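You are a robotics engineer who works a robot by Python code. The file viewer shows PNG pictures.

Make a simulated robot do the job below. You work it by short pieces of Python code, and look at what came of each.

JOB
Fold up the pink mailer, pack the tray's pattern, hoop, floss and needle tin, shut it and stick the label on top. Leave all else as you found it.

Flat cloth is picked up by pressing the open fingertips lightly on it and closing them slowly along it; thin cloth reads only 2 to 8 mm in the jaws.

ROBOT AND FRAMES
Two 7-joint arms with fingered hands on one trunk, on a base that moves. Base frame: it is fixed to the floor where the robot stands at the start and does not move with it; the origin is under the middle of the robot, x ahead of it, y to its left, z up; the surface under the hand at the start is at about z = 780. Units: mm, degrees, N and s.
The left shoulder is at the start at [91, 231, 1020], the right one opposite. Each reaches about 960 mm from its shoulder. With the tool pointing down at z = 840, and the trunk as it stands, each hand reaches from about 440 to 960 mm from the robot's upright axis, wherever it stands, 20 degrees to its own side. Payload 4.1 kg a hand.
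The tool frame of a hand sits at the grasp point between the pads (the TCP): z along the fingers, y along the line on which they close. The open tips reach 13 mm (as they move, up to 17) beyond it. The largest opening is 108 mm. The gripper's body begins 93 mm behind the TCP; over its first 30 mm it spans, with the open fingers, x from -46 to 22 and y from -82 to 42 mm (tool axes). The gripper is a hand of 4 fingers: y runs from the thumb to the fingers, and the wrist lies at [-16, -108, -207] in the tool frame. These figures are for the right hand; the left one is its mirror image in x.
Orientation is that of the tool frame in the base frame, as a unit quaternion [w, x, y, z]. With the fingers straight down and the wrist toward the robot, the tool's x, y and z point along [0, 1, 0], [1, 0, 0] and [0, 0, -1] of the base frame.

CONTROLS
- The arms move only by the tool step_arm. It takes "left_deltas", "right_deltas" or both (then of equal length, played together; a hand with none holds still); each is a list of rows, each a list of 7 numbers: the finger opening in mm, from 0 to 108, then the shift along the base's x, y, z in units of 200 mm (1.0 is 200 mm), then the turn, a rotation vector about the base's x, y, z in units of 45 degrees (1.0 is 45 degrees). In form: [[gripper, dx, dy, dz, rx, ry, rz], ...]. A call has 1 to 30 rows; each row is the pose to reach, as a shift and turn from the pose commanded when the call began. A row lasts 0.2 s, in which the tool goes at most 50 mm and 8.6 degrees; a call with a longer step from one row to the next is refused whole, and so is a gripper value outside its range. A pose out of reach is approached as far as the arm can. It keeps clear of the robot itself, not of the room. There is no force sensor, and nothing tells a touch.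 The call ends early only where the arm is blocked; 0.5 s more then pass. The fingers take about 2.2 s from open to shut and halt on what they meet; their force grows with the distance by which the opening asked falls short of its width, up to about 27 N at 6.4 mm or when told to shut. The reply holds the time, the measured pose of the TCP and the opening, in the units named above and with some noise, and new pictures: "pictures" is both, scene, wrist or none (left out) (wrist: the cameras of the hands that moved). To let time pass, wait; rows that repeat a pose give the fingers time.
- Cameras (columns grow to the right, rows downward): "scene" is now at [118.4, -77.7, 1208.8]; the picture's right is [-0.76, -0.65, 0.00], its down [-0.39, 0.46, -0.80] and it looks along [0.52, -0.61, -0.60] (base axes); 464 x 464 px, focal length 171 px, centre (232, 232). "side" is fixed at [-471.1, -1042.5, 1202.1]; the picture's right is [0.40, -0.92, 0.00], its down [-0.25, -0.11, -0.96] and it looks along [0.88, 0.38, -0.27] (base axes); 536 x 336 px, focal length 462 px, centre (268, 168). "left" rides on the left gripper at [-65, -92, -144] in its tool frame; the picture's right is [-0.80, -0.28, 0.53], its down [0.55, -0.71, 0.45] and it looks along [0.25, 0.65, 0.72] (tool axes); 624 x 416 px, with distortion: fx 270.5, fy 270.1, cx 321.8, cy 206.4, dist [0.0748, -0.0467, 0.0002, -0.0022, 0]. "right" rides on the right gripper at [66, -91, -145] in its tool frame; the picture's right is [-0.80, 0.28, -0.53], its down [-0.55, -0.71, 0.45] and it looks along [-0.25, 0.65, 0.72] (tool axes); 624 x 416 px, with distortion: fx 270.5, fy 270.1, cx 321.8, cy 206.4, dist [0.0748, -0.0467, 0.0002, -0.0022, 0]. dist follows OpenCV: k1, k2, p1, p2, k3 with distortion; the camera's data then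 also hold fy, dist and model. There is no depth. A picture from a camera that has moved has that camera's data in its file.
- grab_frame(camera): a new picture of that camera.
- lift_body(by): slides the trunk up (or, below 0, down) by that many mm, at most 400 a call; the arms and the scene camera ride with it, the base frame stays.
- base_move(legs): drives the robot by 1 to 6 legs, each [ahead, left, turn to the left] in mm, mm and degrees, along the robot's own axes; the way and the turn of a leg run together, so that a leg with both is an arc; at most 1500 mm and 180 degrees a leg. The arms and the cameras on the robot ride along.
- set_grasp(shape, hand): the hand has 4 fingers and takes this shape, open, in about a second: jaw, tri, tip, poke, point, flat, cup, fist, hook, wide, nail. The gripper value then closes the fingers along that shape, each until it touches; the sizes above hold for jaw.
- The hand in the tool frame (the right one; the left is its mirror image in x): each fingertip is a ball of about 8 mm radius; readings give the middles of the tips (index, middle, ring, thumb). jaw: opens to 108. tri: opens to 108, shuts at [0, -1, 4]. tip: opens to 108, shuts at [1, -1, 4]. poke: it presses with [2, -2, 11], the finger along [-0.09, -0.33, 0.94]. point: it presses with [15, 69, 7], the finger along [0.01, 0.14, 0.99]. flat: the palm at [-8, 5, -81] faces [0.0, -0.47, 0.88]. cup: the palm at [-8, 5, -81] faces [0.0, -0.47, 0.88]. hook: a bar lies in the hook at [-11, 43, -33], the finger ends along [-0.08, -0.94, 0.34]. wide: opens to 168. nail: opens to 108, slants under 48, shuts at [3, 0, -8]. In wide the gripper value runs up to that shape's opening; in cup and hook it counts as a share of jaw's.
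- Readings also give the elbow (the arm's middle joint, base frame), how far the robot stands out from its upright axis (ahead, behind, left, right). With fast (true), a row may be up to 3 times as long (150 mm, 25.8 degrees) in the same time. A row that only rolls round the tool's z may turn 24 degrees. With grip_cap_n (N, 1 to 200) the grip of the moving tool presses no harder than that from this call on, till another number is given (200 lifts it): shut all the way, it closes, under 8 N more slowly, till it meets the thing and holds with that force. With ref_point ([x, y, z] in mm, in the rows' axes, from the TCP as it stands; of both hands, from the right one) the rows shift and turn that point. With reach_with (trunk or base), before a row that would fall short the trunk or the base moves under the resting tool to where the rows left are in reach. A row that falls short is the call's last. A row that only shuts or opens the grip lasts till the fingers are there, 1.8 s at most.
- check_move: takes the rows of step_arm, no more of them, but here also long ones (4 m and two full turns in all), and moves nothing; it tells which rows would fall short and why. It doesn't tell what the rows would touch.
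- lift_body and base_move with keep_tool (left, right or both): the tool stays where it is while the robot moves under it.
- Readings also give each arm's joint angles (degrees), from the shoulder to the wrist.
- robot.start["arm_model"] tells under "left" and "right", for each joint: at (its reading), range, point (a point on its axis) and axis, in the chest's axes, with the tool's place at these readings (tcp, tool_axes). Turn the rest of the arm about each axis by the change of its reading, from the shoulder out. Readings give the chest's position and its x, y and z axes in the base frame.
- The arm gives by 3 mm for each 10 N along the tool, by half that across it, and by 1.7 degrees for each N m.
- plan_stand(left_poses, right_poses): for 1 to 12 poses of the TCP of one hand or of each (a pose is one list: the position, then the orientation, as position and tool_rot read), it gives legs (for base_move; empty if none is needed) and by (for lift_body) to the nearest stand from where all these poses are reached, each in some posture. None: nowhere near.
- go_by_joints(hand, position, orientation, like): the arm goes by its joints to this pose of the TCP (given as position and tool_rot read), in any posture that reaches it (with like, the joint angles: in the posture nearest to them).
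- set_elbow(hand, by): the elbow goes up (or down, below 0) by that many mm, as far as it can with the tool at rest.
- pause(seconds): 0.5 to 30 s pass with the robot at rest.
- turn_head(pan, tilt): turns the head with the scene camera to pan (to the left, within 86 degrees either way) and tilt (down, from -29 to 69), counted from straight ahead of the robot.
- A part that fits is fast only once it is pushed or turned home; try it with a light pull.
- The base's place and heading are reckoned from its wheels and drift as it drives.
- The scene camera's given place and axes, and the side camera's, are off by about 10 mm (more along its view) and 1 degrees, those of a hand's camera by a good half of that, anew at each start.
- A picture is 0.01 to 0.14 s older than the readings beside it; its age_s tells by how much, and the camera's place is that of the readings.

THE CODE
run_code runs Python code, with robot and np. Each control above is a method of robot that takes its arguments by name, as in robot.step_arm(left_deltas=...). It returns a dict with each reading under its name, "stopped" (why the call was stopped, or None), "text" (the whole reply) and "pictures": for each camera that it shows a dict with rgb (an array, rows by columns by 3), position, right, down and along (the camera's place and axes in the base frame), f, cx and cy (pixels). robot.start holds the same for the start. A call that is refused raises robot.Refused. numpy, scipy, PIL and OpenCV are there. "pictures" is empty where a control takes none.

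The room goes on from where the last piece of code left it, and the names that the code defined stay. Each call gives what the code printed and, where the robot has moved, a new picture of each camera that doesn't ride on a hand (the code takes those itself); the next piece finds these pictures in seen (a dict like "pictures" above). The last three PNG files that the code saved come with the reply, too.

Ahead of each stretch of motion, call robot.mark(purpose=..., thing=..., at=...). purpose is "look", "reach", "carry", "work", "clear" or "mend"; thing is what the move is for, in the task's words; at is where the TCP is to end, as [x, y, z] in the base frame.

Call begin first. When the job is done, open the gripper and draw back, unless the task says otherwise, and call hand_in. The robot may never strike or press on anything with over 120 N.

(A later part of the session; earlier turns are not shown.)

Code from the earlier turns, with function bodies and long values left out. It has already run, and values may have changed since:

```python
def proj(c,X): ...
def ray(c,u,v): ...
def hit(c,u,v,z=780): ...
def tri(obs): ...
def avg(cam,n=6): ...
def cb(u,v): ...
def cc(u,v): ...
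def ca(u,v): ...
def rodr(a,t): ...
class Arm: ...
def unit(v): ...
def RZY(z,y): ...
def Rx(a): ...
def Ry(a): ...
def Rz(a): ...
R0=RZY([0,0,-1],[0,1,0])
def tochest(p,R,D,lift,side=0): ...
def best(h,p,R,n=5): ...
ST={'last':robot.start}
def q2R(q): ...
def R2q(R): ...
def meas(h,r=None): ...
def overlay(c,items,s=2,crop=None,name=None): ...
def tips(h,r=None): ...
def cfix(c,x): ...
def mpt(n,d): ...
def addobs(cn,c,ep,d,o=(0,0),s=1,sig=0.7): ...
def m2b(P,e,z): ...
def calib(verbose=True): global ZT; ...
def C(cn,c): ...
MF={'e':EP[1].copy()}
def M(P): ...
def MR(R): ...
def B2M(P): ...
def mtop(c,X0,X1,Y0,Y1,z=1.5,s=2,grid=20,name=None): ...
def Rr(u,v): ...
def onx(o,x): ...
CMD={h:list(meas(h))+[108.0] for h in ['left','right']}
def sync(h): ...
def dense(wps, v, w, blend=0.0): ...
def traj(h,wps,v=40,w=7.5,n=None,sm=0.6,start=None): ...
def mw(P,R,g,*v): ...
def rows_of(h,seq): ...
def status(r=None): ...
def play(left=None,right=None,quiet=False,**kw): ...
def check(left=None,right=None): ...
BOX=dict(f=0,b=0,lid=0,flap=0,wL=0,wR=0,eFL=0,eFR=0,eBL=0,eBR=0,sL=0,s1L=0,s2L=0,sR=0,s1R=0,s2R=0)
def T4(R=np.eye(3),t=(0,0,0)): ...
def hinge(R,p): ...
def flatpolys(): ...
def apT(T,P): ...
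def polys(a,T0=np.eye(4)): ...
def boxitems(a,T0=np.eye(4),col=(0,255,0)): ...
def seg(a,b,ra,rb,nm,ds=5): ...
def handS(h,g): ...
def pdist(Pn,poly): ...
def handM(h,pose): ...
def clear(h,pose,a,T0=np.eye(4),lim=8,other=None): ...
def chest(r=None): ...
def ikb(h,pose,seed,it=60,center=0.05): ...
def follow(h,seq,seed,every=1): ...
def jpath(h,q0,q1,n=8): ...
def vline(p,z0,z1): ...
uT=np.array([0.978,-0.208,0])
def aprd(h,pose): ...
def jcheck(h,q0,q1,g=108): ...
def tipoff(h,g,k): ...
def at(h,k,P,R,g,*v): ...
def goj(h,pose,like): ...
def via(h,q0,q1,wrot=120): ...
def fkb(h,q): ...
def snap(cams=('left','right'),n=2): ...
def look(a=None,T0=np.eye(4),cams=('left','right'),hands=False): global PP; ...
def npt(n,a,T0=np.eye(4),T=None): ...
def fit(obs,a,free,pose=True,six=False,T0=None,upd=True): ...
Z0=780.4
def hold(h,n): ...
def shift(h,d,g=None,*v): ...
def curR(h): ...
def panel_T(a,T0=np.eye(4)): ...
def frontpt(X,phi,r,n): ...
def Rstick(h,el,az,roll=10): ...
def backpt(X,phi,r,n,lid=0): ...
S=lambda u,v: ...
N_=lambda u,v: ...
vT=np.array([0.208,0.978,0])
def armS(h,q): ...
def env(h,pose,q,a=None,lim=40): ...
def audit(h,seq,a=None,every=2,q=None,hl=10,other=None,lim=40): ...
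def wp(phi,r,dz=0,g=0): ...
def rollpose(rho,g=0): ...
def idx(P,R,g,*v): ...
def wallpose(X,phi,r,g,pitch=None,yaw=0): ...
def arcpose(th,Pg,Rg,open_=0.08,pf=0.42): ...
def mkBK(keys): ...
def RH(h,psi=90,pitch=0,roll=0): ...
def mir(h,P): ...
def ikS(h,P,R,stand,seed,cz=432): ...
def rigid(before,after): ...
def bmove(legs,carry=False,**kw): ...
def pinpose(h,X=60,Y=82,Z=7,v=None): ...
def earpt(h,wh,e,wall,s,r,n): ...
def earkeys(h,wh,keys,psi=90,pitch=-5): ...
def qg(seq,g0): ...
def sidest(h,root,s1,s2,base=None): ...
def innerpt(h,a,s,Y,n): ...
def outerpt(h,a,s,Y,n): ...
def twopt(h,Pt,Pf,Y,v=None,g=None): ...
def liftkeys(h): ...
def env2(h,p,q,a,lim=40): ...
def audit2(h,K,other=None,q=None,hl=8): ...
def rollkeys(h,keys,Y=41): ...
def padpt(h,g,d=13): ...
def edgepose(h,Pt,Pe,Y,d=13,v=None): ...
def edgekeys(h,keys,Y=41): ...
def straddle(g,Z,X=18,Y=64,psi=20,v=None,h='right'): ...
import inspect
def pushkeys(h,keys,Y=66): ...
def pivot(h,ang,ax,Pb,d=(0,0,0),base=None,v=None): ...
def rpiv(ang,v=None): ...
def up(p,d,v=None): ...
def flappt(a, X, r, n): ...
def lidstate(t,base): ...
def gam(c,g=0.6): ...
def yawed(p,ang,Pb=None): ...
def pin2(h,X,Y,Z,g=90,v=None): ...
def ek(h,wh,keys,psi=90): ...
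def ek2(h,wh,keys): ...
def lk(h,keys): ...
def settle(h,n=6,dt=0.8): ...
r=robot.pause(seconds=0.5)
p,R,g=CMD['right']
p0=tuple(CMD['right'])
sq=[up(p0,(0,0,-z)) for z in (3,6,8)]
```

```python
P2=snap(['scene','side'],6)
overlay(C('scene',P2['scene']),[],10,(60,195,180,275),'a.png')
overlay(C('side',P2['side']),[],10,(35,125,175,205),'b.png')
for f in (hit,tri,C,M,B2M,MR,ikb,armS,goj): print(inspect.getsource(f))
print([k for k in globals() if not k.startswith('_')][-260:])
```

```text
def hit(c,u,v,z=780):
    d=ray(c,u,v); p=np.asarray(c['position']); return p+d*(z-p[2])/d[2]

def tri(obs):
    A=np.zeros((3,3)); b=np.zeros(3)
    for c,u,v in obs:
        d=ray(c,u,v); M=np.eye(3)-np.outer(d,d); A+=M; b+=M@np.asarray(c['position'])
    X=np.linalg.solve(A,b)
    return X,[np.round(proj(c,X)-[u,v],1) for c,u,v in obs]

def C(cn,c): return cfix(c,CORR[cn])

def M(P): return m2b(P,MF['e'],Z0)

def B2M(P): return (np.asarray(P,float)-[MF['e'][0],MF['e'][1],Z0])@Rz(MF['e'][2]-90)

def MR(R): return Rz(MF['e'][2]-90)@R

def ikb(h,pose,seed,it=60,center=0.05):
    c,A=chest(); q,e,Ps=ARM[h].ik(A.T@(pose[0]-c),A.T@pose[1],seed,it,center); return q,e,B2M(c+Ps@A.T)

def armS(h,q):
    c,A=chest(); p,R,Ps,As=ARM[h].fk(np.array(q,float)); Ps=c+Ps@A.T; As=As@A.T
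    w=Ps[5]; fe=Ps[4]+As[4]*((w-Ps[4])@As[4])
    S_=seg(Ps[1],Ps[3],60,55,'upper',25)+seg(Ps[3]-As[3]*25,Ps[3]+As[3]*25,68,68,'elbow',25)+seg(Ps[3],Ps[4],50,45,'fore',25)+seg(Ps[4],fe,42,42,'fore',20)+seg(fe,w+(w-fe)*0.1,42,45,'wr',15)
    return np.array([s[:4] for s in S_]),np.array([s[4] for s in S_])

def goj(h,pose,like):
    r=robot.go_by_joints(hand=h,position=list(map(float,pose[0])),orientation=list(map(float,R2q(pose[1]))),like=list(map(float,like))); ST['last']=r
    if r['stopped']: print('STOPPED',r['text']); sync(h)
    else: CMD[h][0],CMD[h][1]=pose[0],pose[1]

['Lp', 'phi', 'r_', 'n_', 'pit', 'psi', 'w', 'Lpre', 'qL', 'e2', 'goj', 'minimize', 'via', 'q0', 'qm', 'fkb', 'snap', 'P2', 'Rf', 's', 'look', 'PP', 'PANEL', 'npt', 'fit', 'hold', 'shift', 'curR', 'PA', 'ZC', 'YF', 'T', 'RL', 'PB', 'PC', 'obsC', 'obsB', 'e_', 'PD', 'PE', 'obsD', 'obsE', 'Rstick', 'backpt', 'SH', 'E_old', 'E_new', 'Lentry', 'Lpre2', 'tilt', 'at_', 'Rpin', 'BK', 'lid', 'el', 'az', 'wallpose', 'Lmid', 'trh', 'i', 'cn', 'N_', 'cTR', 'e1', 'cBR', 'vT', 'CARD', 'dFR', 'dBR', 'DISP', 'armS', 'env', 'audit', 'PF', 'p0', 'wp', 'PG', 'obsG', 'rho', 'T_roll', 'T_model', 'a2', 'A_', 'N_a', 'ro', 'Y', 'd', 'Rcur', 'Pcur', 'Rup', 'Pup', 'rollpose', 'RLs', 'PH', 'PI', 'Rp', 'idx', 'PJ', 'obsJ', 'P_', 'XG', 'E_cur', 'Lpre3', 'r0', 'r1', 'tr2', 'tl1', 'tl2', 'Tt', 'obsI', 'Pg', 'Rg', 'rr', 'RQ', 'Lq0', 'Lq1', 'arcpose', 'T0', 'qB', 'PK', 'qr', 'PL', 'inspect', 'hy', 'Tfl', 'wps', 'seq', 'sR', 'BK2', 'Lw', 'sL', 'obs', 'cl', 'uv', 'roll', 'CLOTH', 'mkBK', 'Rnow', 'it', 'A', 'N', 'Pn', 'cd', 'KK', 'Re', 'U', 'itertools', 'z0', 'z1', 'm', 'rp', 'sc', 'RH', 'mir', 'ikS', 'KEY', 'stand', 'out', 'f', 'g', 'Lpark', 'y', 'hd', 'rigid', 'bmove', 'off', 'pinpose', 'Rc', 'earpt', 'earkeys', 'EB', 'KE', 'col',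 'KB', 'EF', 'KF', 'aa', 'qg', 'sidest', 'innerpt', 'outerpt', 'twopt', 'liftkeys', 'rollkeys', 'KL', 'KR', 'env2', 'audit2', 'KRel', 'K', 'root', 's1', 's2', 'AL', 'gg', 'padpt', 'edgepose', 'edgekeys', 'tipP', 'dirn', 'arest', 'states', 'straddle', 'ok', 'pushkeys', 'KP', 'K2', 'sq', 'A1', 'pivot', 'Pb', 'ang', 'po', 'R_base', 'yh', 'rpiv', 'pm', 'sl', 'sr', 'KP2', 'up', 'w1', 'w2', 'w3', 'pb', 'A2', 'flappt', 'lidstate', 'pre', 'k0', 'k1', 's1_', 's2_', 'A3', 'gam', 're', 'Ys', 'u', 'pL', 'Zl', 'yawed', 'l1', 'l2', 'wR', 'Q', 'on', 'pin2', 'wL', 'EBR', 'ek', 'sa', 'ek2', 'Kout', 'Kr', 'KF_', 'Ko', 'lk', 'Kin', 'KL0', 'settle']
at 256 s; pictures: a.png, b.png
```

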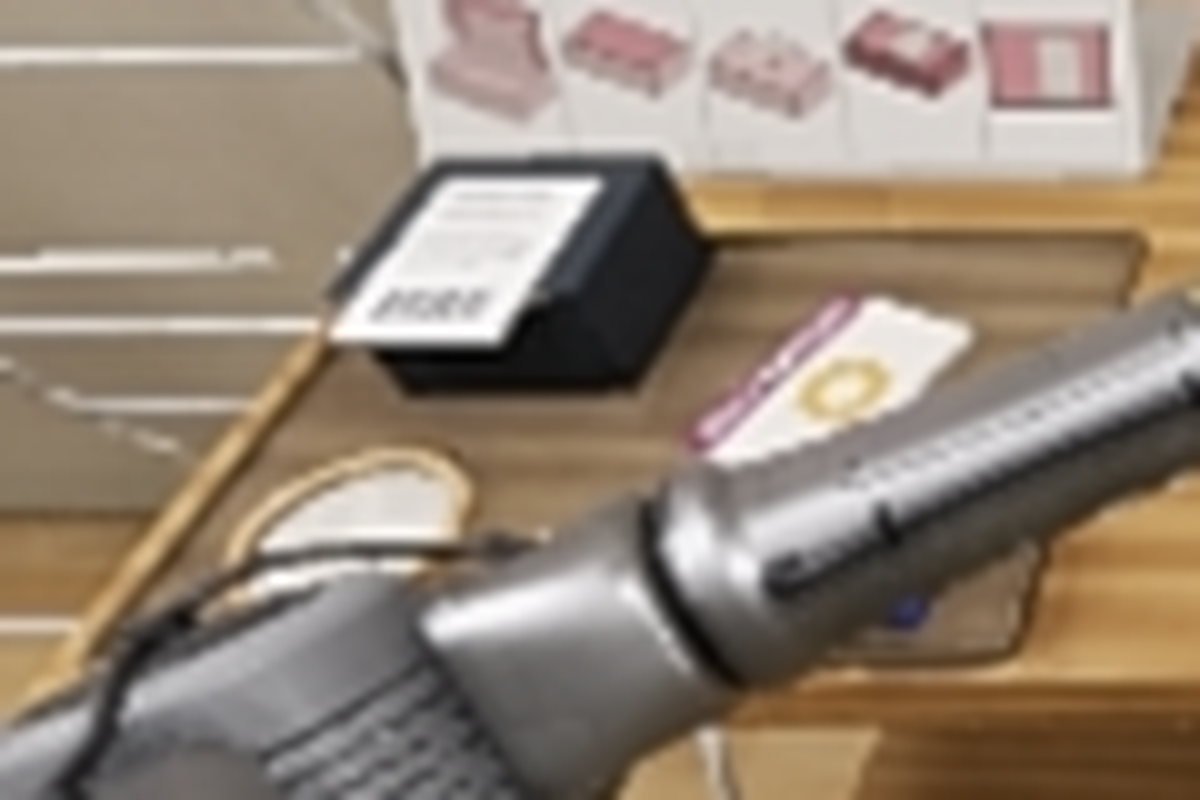

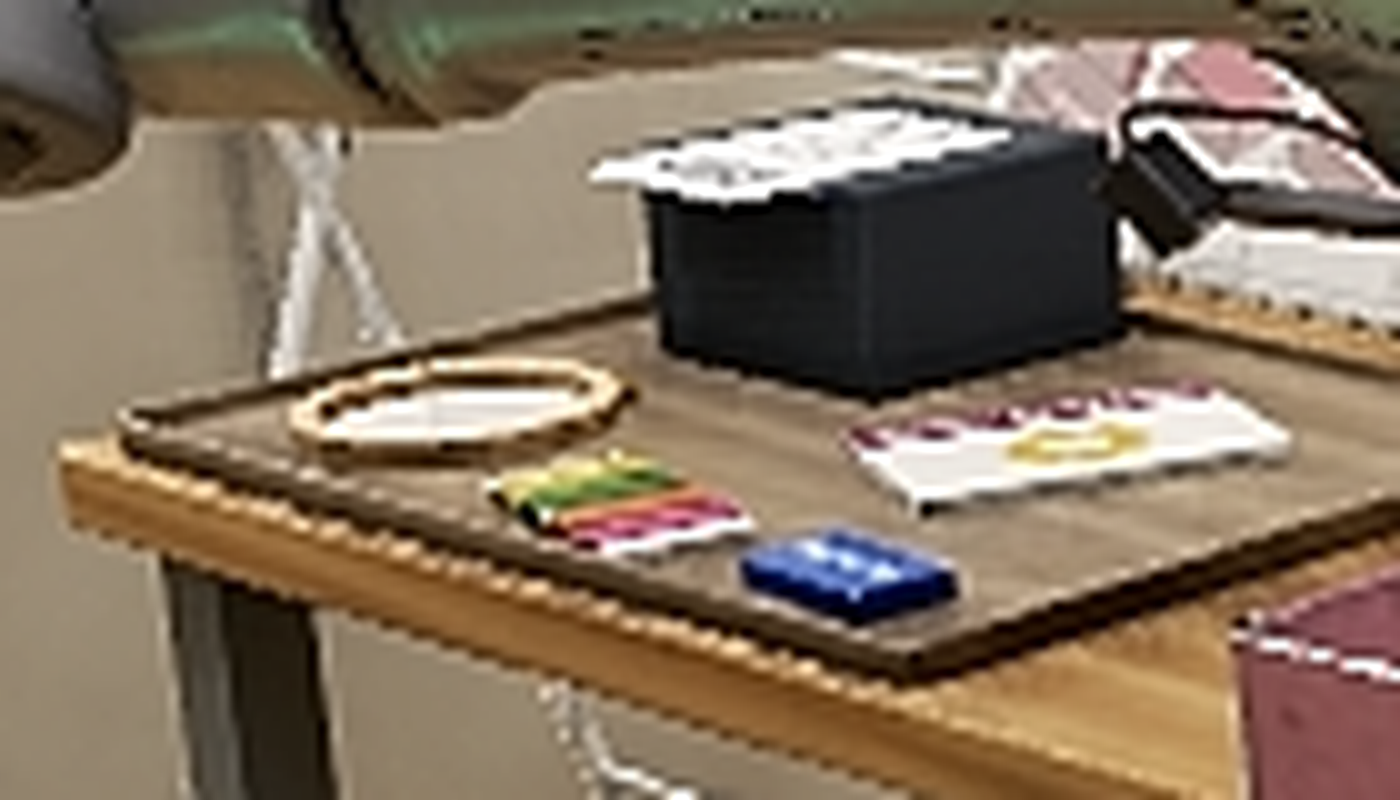

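```python
cs=C('scene',P2['scene']); cd=C('side',P2['side'])
def sp(u,v): return (cs,60+u/10,195+v/10)
def dp(u,v): return (cd,35+u/10,125+v/10)
def uvz(P): return np.array([P@uT,P@vT,P[2]]).round(1)
for nm,o in [('book FL',[sp(685,442),dp(842,432)]),('book BL',[sp(845,292),dp(1210,380)]),('book BR',[sp(972,330),dp(1292,435)]),('label FL',[sp(330,342),dp(590,176)]),('label FR',[sp(502,346),dp(728,202)]),('label BR',[sp(605,179),dp(1010,132)]),('label BL',[sp(450,179),dp(880,110)]),('disp FRb',[sp(635,393),dp(872,400)]),('disp BRt',[sp(658,155),dp(1110,135)])]:
    X,e=tri(o); print(nm,X.round(1),uvz(X),e)
for nm,pts,z in [('book',[(842,432),(1210,380),(1292,435),(918,502)],792),('tin',[(742,552),(838,528),(957,570),(858,598)],799),('floss',[(488,487),(620,455),(755,520),(608,548)],793),('hoop',[(290,413),(480,357),(622,385),(420,448)],797)]:
    Q=np.array([hit(*dp(u,v),z) for u,v in pts]); print(nm,Q.mean(0).round(1),uvz(Q.mean(0)),[np.linalg.norm(Q[(i+1)%4]-Q[i]).round() for i in range(4)],[np.degrees(np.arctan2(*(Q[(i+1)%4]-Q[i])[1::-1])).round() for i in range(4)])
```

```text
book FL [637.4 -50.5 796.8] [633.9  83.2 796.8] [array([-0.2,  0.3]), array([ 0.5, -0.3])]
book BL [ 739.5 -113.5  793.4] [746.8  42.8 793.4] [array([ 0. , -0.1]), array([-0.1,  0. ])]
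book BR [ 690.1 -182.   795.7] [712.7 -34.5 795.7] [array([ 0., -0.]), array([-0., -0.])]
label FL [679.2  85.1 858. ] [646.5 224.5 858. ] [array([-0. ,  0.1]), array([ 0.1, -0.1])]
label FR [653.2   3.6 862.1] [638.1 139.4 862.1] [array([ 0., -0.]), array([-0.,  0.])]
label BR [767.3 -18.5 864.6] [754.3 141.5 864.6] [array([-0.2,  0.3]), array([ 0.4, -0.3])]
label BL [795.   62.1 859.3] [764.6 226.1 859.3] [array([-0.1,  0.1]), array([ 0.1, -0.1])]
disp FRb [688.8 -16.3 789.4] [677.1 127.3 789.4] [array([-0.,  0.]), array([ 0.1, -0.1])]
disp BRt [793.1 -37.7 858.9] [783.5 128.1 858.9] [array([ 0. , -0.1]), array([-0.1,  0. ])]
book [ 671.9 -109.2  792. ] [679.9  33.  792. ] [np.float64(120.0), np.float64(78.0), np.float64(122.0), np.float64(90.0)] [np.float64(-36.0), np.float64(-124.0), np.float64(150.0), np.float64(55.0)]
tin [ 522.9 -149.2  799. ] [542.4 -37.2 799. ] [np.float64(31.0), np.float64(61.0), np.float64(33.0), np.float64(63.0)] [np.float64(-18.0), np.float64(-108.0), np.float64(165.0), np.float64(71.0)]
floss [557.5 -30.8 793. ] [551.6  85.8 793. ] [np.float64(44.0), np.float64(95.0), np.float64(44.0), np.float64(86.0)] [np.float64(-16.0), np.float64(-113.0), np.float64(152.0), np.float64(67.0)]
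hoop [614.3  89.5 797. ] [582.1 215.3 797. ] [np.float64(76.0), np.float64(70.0), np.float64(82.0), np.float64(70.0)] [np.float64(-4.0), np.float64(-97.0), np.float64(176.0), np.float64(79.0)]
at 256 s; pictures: none, as the robot has not moved
```

```python
def RB(head,pitch=0,roll=0,h='left'):
    """tool y (thumb to fingers) at this heading in the base frame, fingers down"""
    s=-1 if h=='left' else 1
    return Rz(head-90)@Rx(pitch)@Ry(s*roll)@R0
print(RB(0).round(2))
pl=tuple(CMD['left'])
BKc=np.array([675,-112,794.])
wL=[up(pl,(0,0,14),10),up(pl,(2,-2,98),34),mw([-130,55,130],RH('left',66,0),94,42),mw([-270,110,140],RH('left',5,0),100,42),(BKc+[-8,-14,112],RB(57),104,40)]
sl=qg(traj('left',wL,w=8.0),90); print(len(sl))
pr=up(p0,(0,0,0.8),5); r2=pivot('right',-6,[0,0,1],up(pr,(0,70,0))[0],base=up(pr,(0,70,0)),v=16)
sr=hold('right',4)+traj('right',[pr,r2]); print(len(sr))
audit2('left',[(s,BOX) for s in sl[::2]+sl[-1:]],hl=15)
audit2('right',[(sr[-1],dict(BOX))],hl=0)
print(robot.check_move(left_deltas=rows_of('left',sl))['text'][:400])
```

```text
[[-0.  1.  0.]
 [ 1.  0.  0.]
 [ 0.  0. -1.]]
25
12
[-34.  70.  13.] 90 [48, 33, -54, 94, 77, -61, -33]  {'box/wr': 13, 'tbl/index': 1} {'floor/index': -0.9, 'floor/middle': -0.6, 'floor/ring': 3.4, 'floor/thumb': -0.7, 's2L/thumb': 13.3}
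[-33.  70.  57.] 90 [50, 36, -54, 98, 79, -63, -29]  {'box/wr': 30} {'s1L/thumb': 14.6, 's2L/thumb': 14.1}
[-49.  66. 108.] 90 [52, 41, -53, 105, 79, -64, -20]  {} {}
[-103.   59.  123.] 90 [48, 49, -52, 116, 70, -61, -1]  {} {}
[-149.   63.  131.] 94 [44, 55, -50, 121, 60, -61, 17]  {} {}
[-186.   77.  134.] 94 [41, 58, -49, 122, 50, -64, 33]  {} {'wL/middle': 13.6, 'wL/ring': 1.3}
[-223.   91.  137.] 98 [40, 59, -49, 123, 42, -68, 48]  {} {}
[-259.  106.  139.] 98 [40, 61, -49, 122, 37, -74, 62]  {} {}
[-294.  131.  138.] 98 [42, 61, -51, 117, 34, -80, 74]  {} {}
[-329.  162.  134.] 104 [45, 60, -54, 110, 34, -85, 85]  {} {}
[-363.  192.  131.] 104 [50, 58, -57, 101, 36, -89, 95]  {} {}
[-398.  222.  128.] 104 [55, 55, -61, 90, 40, -92, 104]  {} {}
[-422.  244.  126.] 104 [60, 53, -65, 79, 43, -93, 110]  {} {}
[-422.  244.  126.] 104 [61, 54, -68, 80, 46, -92, 111]  {} {}
[110. 127.  29.] 0 [54, 33, -51, 78, 85, -69, -48]  {'box/wr': 29, 'tbl/index': 17} {'b/middle': -0.6, 'b/ring': -3.0, 'lid/middle': -0.6, 'lid/palm': -12.6, 'wR/palm': -20.0, 'wR/wrist': -14.7, 'eBR/middle': -1.2, 'eBR/ring': -0.1, 'eBR/thumb': -0.7, 'sR/thumb': -3.7, 's2R/index': -2.8, 's2R/middle': -4.7}
every row is in reach
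left fingertips at the last pose, as now bent (base frame): [[701.0, -87.0, 902.0], [685.0, -78.0, 903.0], [672.0, -66.0, 906.0], [633.0, -167.0, 903.0]]
at 256 s; pictures: scene, side
```

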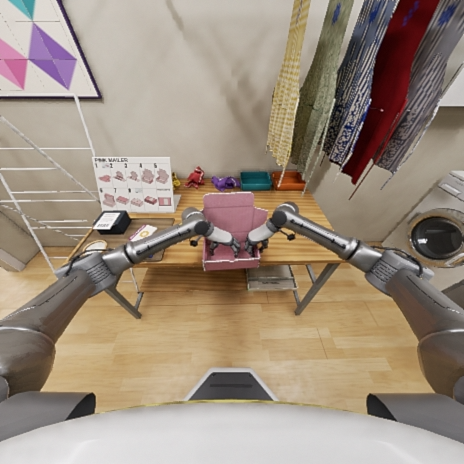

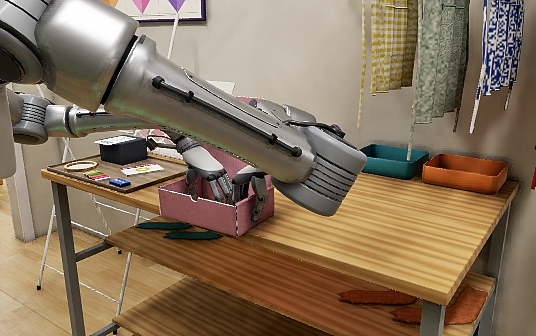

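```python
sr2=sr+[(sr[-1][0],sr[-1][1],30)]*3
robot.mark(purpose='reach',thing='pattern',at=[float(x) for x in sl[-1][0]])
ok=play(left=sl,right=sr2)
e=MF['e'].copy(); o=np.array([e[0],e[1],Z0]); on=r2[0]+Rz(-4.5)@(o-pr[0])+MR(np.eye(3))@np.array([-3,0,0])
MF['e']=np.array([on[0],on[1],e[2]-4.5]); BOX.update(f=86)
look(BOX,cams=('left','right','scene'),hands=True);
```

```text
left M [-425.4  245.9  126.7] err [-3.1  2.   1.1] rot 0.2 gap 104.8 q [47, 39, -32, 75, 17, -103, 91] elb [-446. -131.  257.]
right M [113.2 127.   29.4] err [ 2.9 -0.   0. ] rot 0.2 gap 32.1 q [52, 34, -49, 81, 84, -70, -46] elb [ 361. -180.  266.]
at 263 s; pictures: scene, side, a.png, b.png, c.png
```

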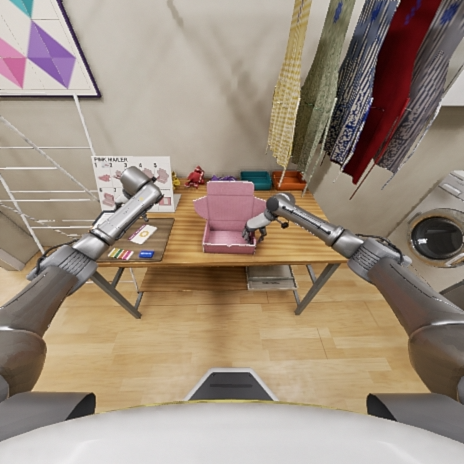

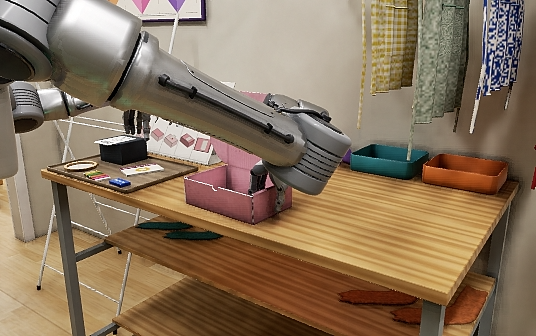

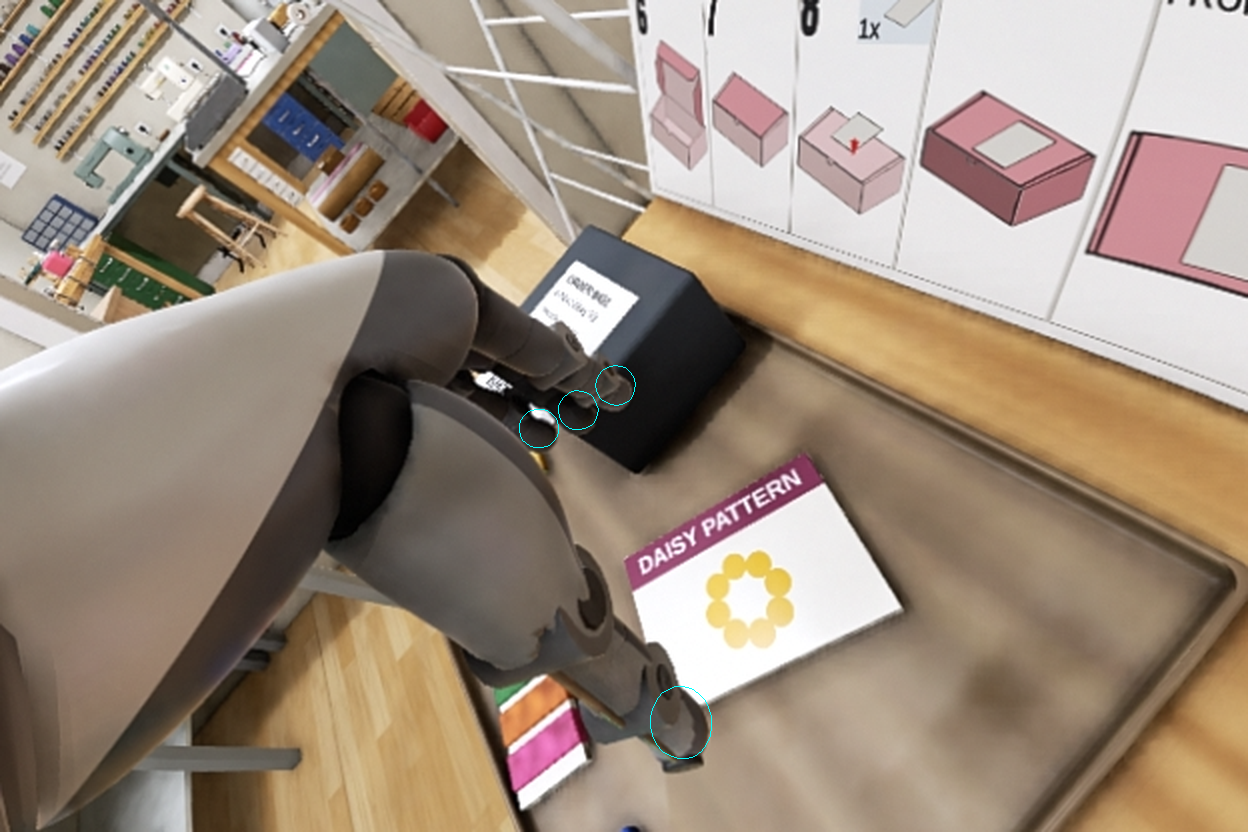

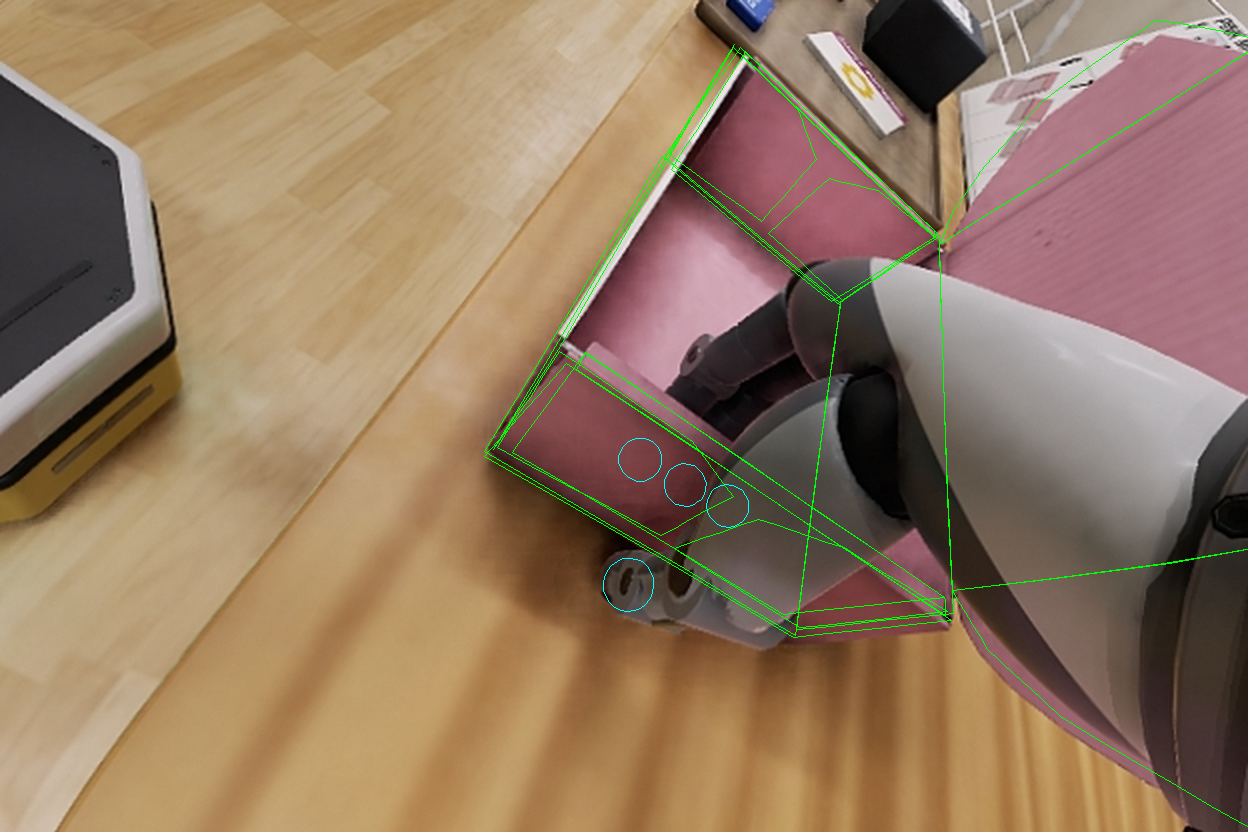

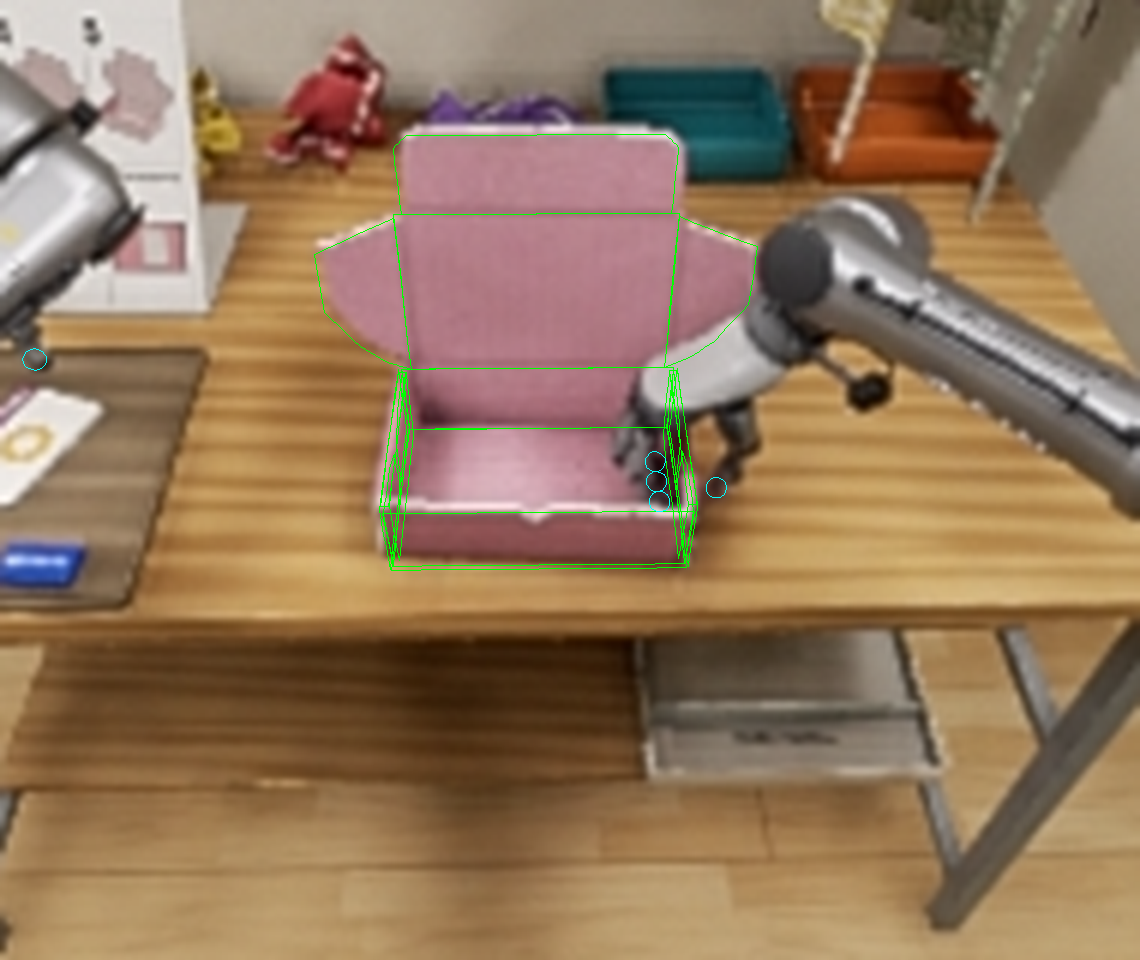

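```python
P2=snap(['left','right','scene','side'],4)
overlay(C('left',P2['left']),[],7,(300,215,465,375),'a.png')
overlay(C('right',P2['right']),[],10,(345,0,475,90),'b.png')
overlay(C('scene',P2['scene']),[],12,(85,210,175,270),'c.png');
```

```text
at 263 s; pictures: a.png, b.png, c.png
```

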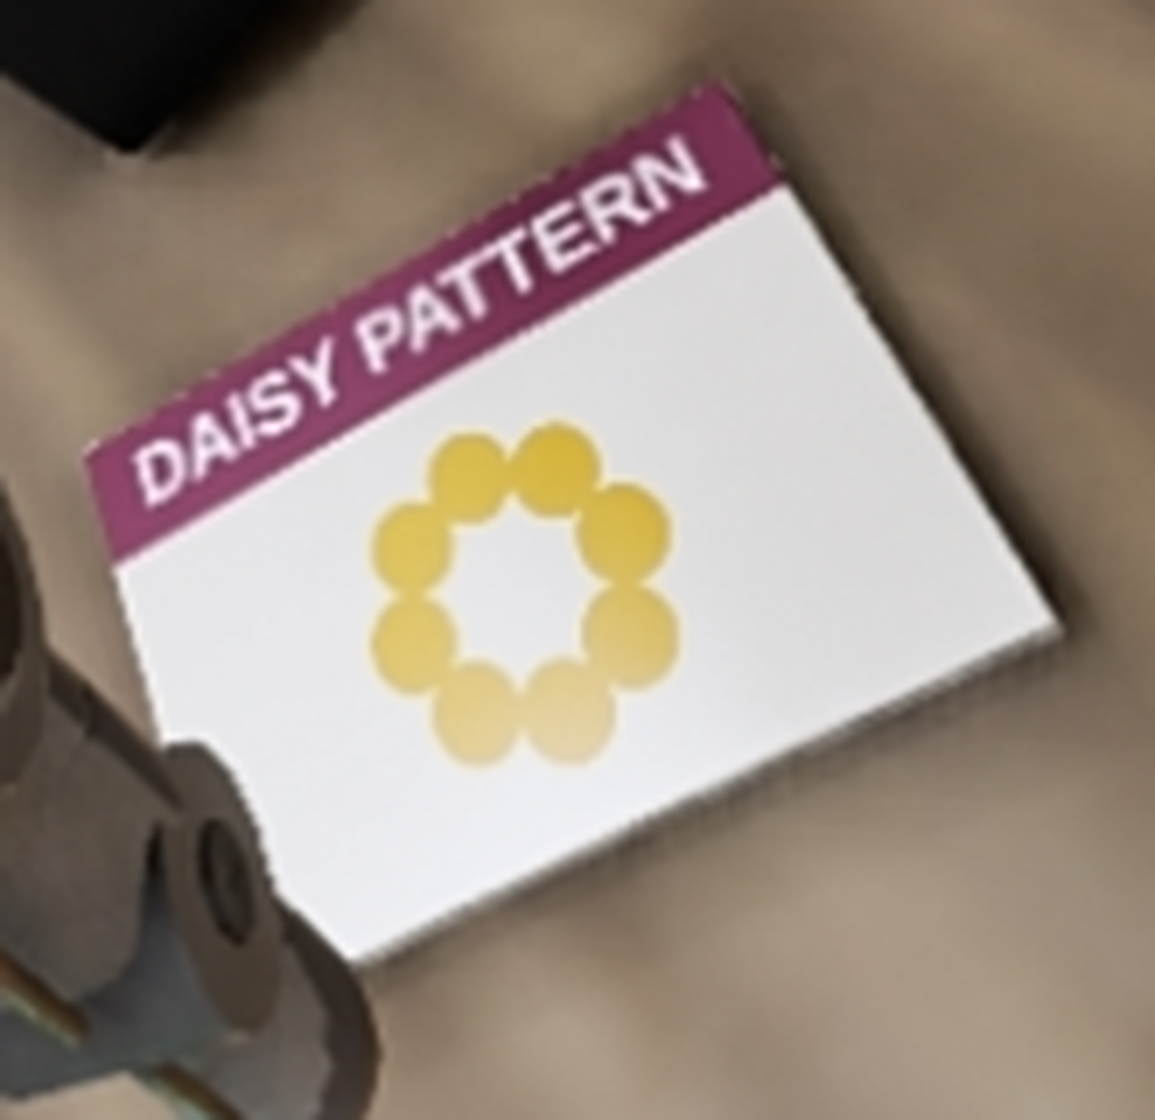

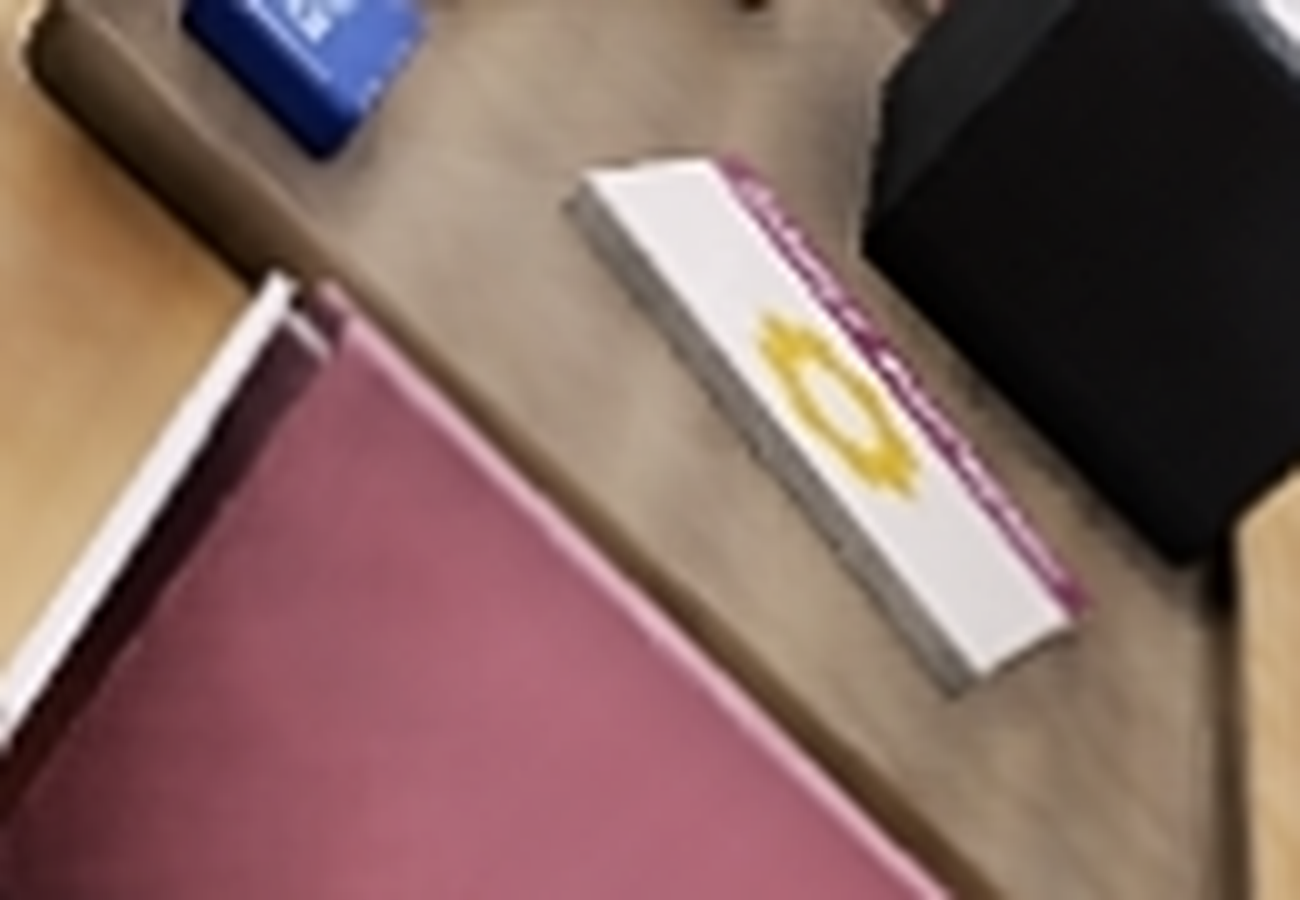

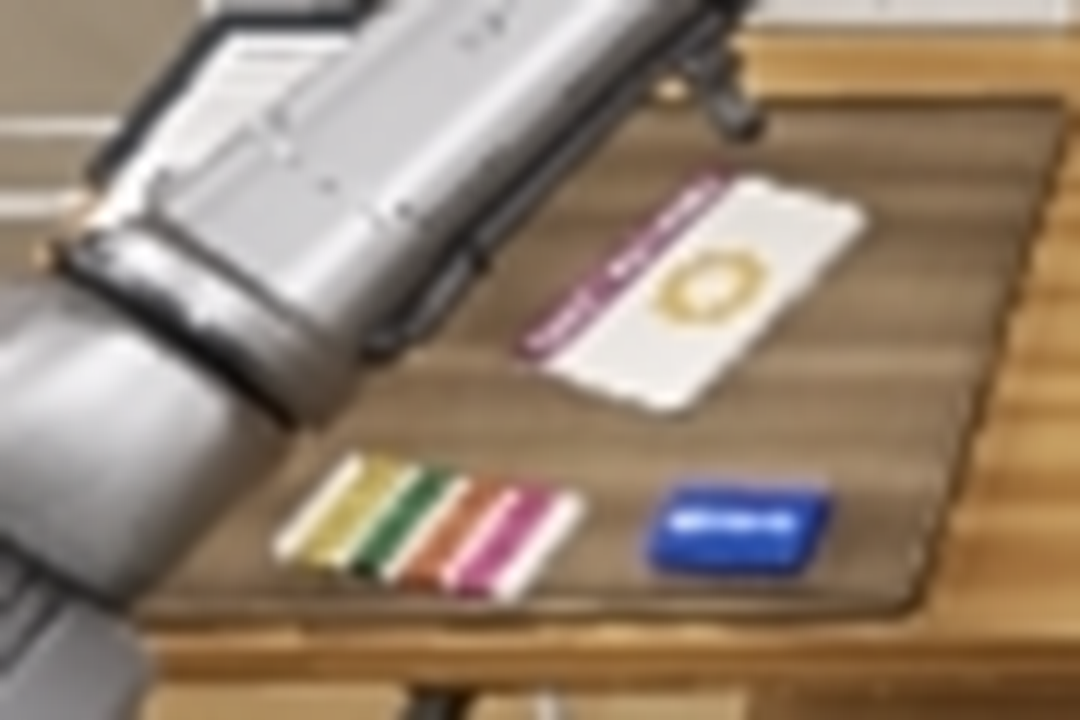

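```python
cl=C('left',P2['left']); cr=C('right',P2['right']); cs=C('scene',P2['scene'])
lp=lambda u,v:(cl,300+u/7,215+v/7); rp_=lambda u,v:(cr,345+u/10,v/10); sp=lambda u,v:(cs,85+u/12,210+v/12)
Q={}
for nm,o in [('FL',[lp(84,452),rp_(738,152)]),('BL',[lp(722,78),rp_(1092,603)]),('BR',[lp(1062,621),rp_(982,677)]),('daisy',[lp(522,594),rp_(838,405)]),('dispFRb',[lp(130,152),rp_(862,243)])]:
    X,e=tri(o); Q[nm]=X; print(nm,X.round(1),uvz(X),e)
for nm,o in [('FL',[lp(84,452),sp(513,355)]),('BL',[lp(722,78),sp(716,167)]),('BR',[lp(1062,621),sp(870,212)]),('daisy',[lp(522,594),sp(712,287)])]:
    X,e=tri(o); print(' sc',nm,X.round(1),e)
# thickness from the right camera
for z in (3,5,7,9): print(z,((proj(cr,Q['BR']-[0,0,z])-[345,0])*10).round(), ((proj(cl,Q['BR']-[0,0,z])-[300,215])*7).round())
print('seen',(953,698),(1063,636))
for z in (790,792,794,796):
    A_=np.array([hit(*lp(u,v),z) for u,v in [(84,452),(722,78),(1062,621)]]); e1=A_[1]-A_[0]; e2=A_[2]-A_[1]
    print(z,((A_[0]+A_[2])/2).round(1),np.linalg.norm(e1).round(1),np.linalg.norm(e2).round(1),np.degrees(np.arctan2(e1[1],e1[0])).round(1),np.degrees(np.arctan2(e2[1],e2[0])).round(1))
```

```text
FL [642.3 -38.7 787.7] [636.2  95.7 787.7] [array([ 0.3, -0.1]), array([-0.1, -0.1])]
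BL [ 741.5 -106.4  787.7] [747.3  50.2 787.7] [array([-0.,  0.]), array([-0.,  0.])]
BR [ 694.4 -177.4  788.3] [716.  -29.1 788.3] [array([ 0.6, -0.3]), array([-0.2, -0.2])]
daisy [ 661.9 -117.2  788.6] [671.8  23.  788.6] [array([ 0.2, -0.1]), array([-0.1, -0.1])]
dispFRb [689.7  -9.5 782.6] [676.5 134.2 782.6] [array([ 0.2, -0.1]), array([-0.1, -0.1])]
 sc FL [642.5 -44.9 792.9] [array([1.4, 1.1]), array([-0.5, -0.1])]
 sc BL [ 739.2 -112.9  795. ] [array([2.4, 1.3]), array([-0.5, -0.1])]
 sc BR [ 693.7 -180.8  793.8] [array([3.2, 1.4]), array([-0.5,  0. ])]
 sc daisy [ 662.  -120.7  794. ] [array([1. , 0.6]), array([-0.2, -0. ])]
3 [967. 688.] [1071.  624.]
5 [958. 696.] [1074.  627.]
7 [949. 704.] [1077.  630.]
9 [940. 712.] [1080.  633.]
seen (953, 698) (1063, 636)
790 [ 668.  -108.9  790. ] 119.5 84.4 -34.3 -123.9
792 [ 668.1 -109.8  792. ] 118.5 83.8 -34.3 -123.9
794 [ 668.1 -110.8  794. ] 117.6 83.1 -34.3 -123.9
796 [ 668.1 -111.8  796. ] 116.7 82.4 -34.3 -123.9
at 263 s; pictures: none, as the robot has not moved
```

```python
def grasp_pose(c,head,g,zfloor,xoff=3,pitch=None,h='left',v=None):
    """tips of middle finger and thumb just on the floor"""
    tf,tt=tipoff(h,g,'middle'),tipoff(h,g,'thumb')
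    pit=np.degrees(np.arctan2(tf[2]-tt[2],tf[1]-tt[1])) if pitch is None else pitch
    R=RB(head,pit,0,h); mid=(tf+tt)/2; mid[0]=xoff
    p=np.array([c[0],c[1],zfloor+8])-R@mid
    return (p,R,g)+((v,) if v else ())
G=grasp_pose([668,-108.7],55.8,104,783.5); print(G[0],G[1].round(3))
sl=traj('left',[(G[0]+[0,0,22],G[1],104,30),G+(7,)])
pr=tuple(CMD['right'])
sr=qg(traj('right',[up((pr[0],pr[1],40),(0,0,72),28),mw([175,50,135],RH('right',88,4),55,36),mw([225,45,135],RH('right',85,8),60,30)]),30)
audit2('right',[(s,BOX) for s in sr],hl=8)
audit2('left',[(sl[-1],BOX)],hl=8)
robot.mark(purpose='reach',thing='pattern',at=[float(x) for x in G[0]])
ok=play(left=sl,right=sr)
print(np.array(tips('left')).round(1))
look(BOX,cams=('left','right'),hands=True);
```

```text
[ 670.1 -111.   795. ] [[-0.8  0.6  0. ]
 [ 0.6  0.8  0. ]
 [ 0.   0.  -1. ]]
[113.  57.  42.] 30 [54, 35, -50, 81, 85, -70, -46]  {} {'s2R/ring': 7.7}
[113.  57.  65.] 35 [56, 36, -51, 83, 87, -70, -44]  {} {}
[116.  57.  89.] 38 [57, 38, -51, 85, 89, -70, -43]  {} {}
[132.  55. 110.] 44 [57, 42, -50, 87, 93, -70, -43]  {} {}
[159.  52. 125.] 51 [56, 45, -47, 88, 97, -70, -46]  {} {}
[187.  49. 133.] 56 [54, 48, -44, 88, 101, -71, -49]  {} {}
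[211.  46. 135.] 60 [51, 51, -41, 88, 103, -71, -52]  {} {}
[225.  45. 135.] 60 [50, 51, -39, 88, 104, -71, -53]  {} {}
[-442.  132.   15.] 104 [42, 35, -37, 64, 14, -89, 94]  {'tray/index': -9, 'tbl/index': 3} {}
left M [-441.1  132.    17.2] err [0.9 0.4 2.6] rot 0.7 gap 105.1 q [42, 36, -37, 65, 14, -89, 94] elb [-409. -259.  222.]
right M [227.1  45.1 135.4] err [2.1 0.1 0.4] rot 0.4 gap 58.6 q [48, 50, -35, 88, 101, -74, -51] elb [ 481. -276.  298.]
[[ 710.8  -67.1  794. ]
 [ 695.   -56.9  795.1]
 [ 680.8  -46.6  799.1]
 [ 631.7 -156.9  792.8]]
at 265 s; pictures: scene, side, a.png, b.png
```

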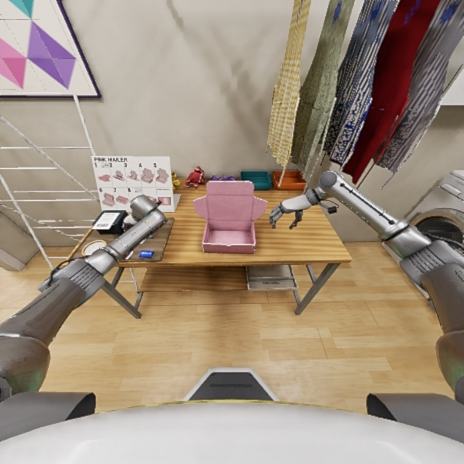

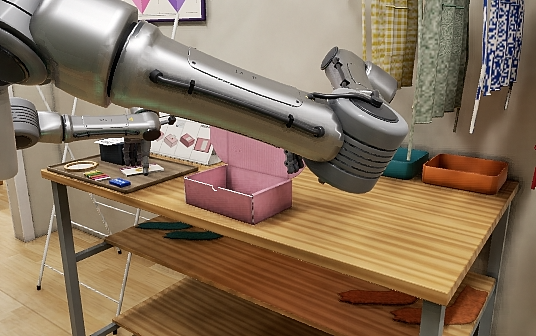

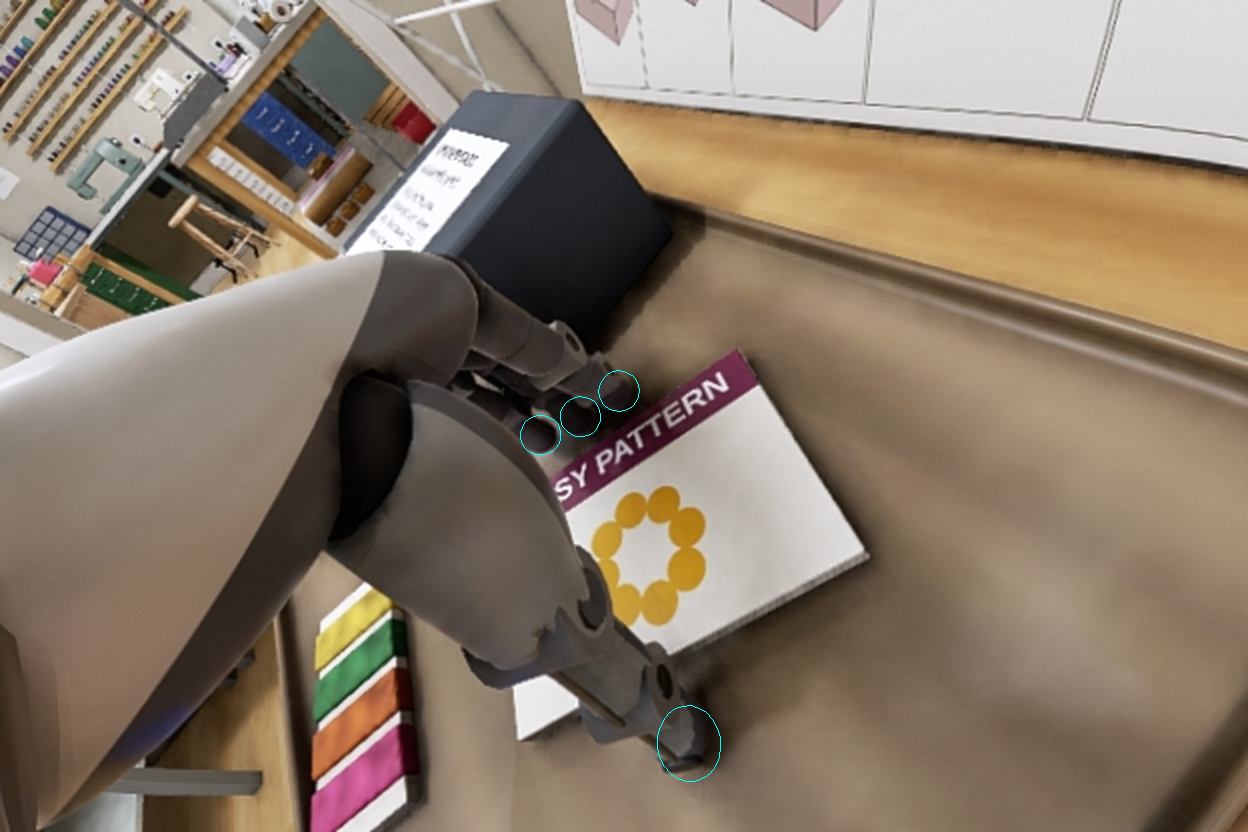

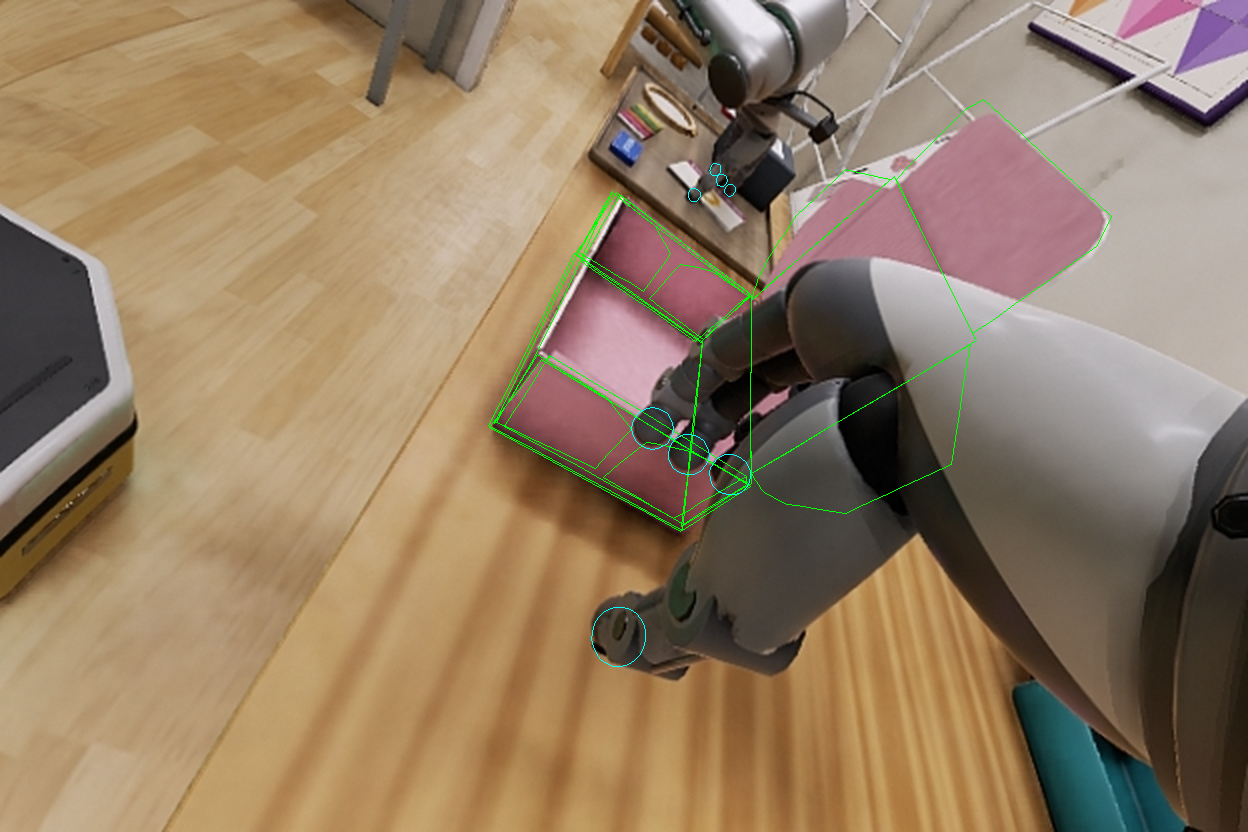

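```python
PB0=snap(['left','right'],3)
p,R,g=CMD['left']
robot.mark(purpose='reach',thing='pattern',at=[float(x) for x in p])
ok=play(left=[(p,R,0)],grip_cap_n=14); print(ST['last']['left_fingertips'])
sl=[(p+[0,0,z],R,0) for z in (4,12,24)]
robot.mark(purpose='carry',thing='pattern',at=[float(x) for x in sl[-1][0]])
ok=play(left=sl); print(ST['last']['left_fingertips'])
look(None,cams=('left','right'),hands=True)
overlay(C('right',PP['right']),[],8,(290,30,420,150),'c.png');
```

```text
left M [-442.3  131.7   16. ] err [-0.2  0.1  1.4] rot 0.3 gap 94.0 q [42, 36, -37, 65, 14, -89, 94] elb [-409. -259.  222.]
right M [227.1  45.3 135.5] err [2.1 0.3 0.5] rot 0.4 gap 58.6 q [48, 50, -35, 88, 101, -74, -51] elb [ 481. -276.  298.]
[[-7.7, 53.6, 4.9], [9.9, 57.1, 2.7], [28.0, 54.1, -0.2], [7.2, -55.1, 2.5]]
left M [-444.9  130.6   37.3] err [-2.8 -1.  -1.3] rot 0.3 gap 63.7 q [43, 37, -37, 68, 16, -92, 94] elb [-420. -260.  231.]
right M [226.9  45.4 135.2] err [1.9 0.4 0.2] rot 0.4 gap 58.6 q [48, 50, -35, 89, 101, -74, -51] elb [ 480. -276.  301.]
[[-7.3, 39.4, 4.4], [9.7, 44.1, 3.9], [26.6, 42.5, -0.4], [2.4, -33.8, 3.5]]
at 267 s; pictures: scene, side, a.png, b.png, c.png
```

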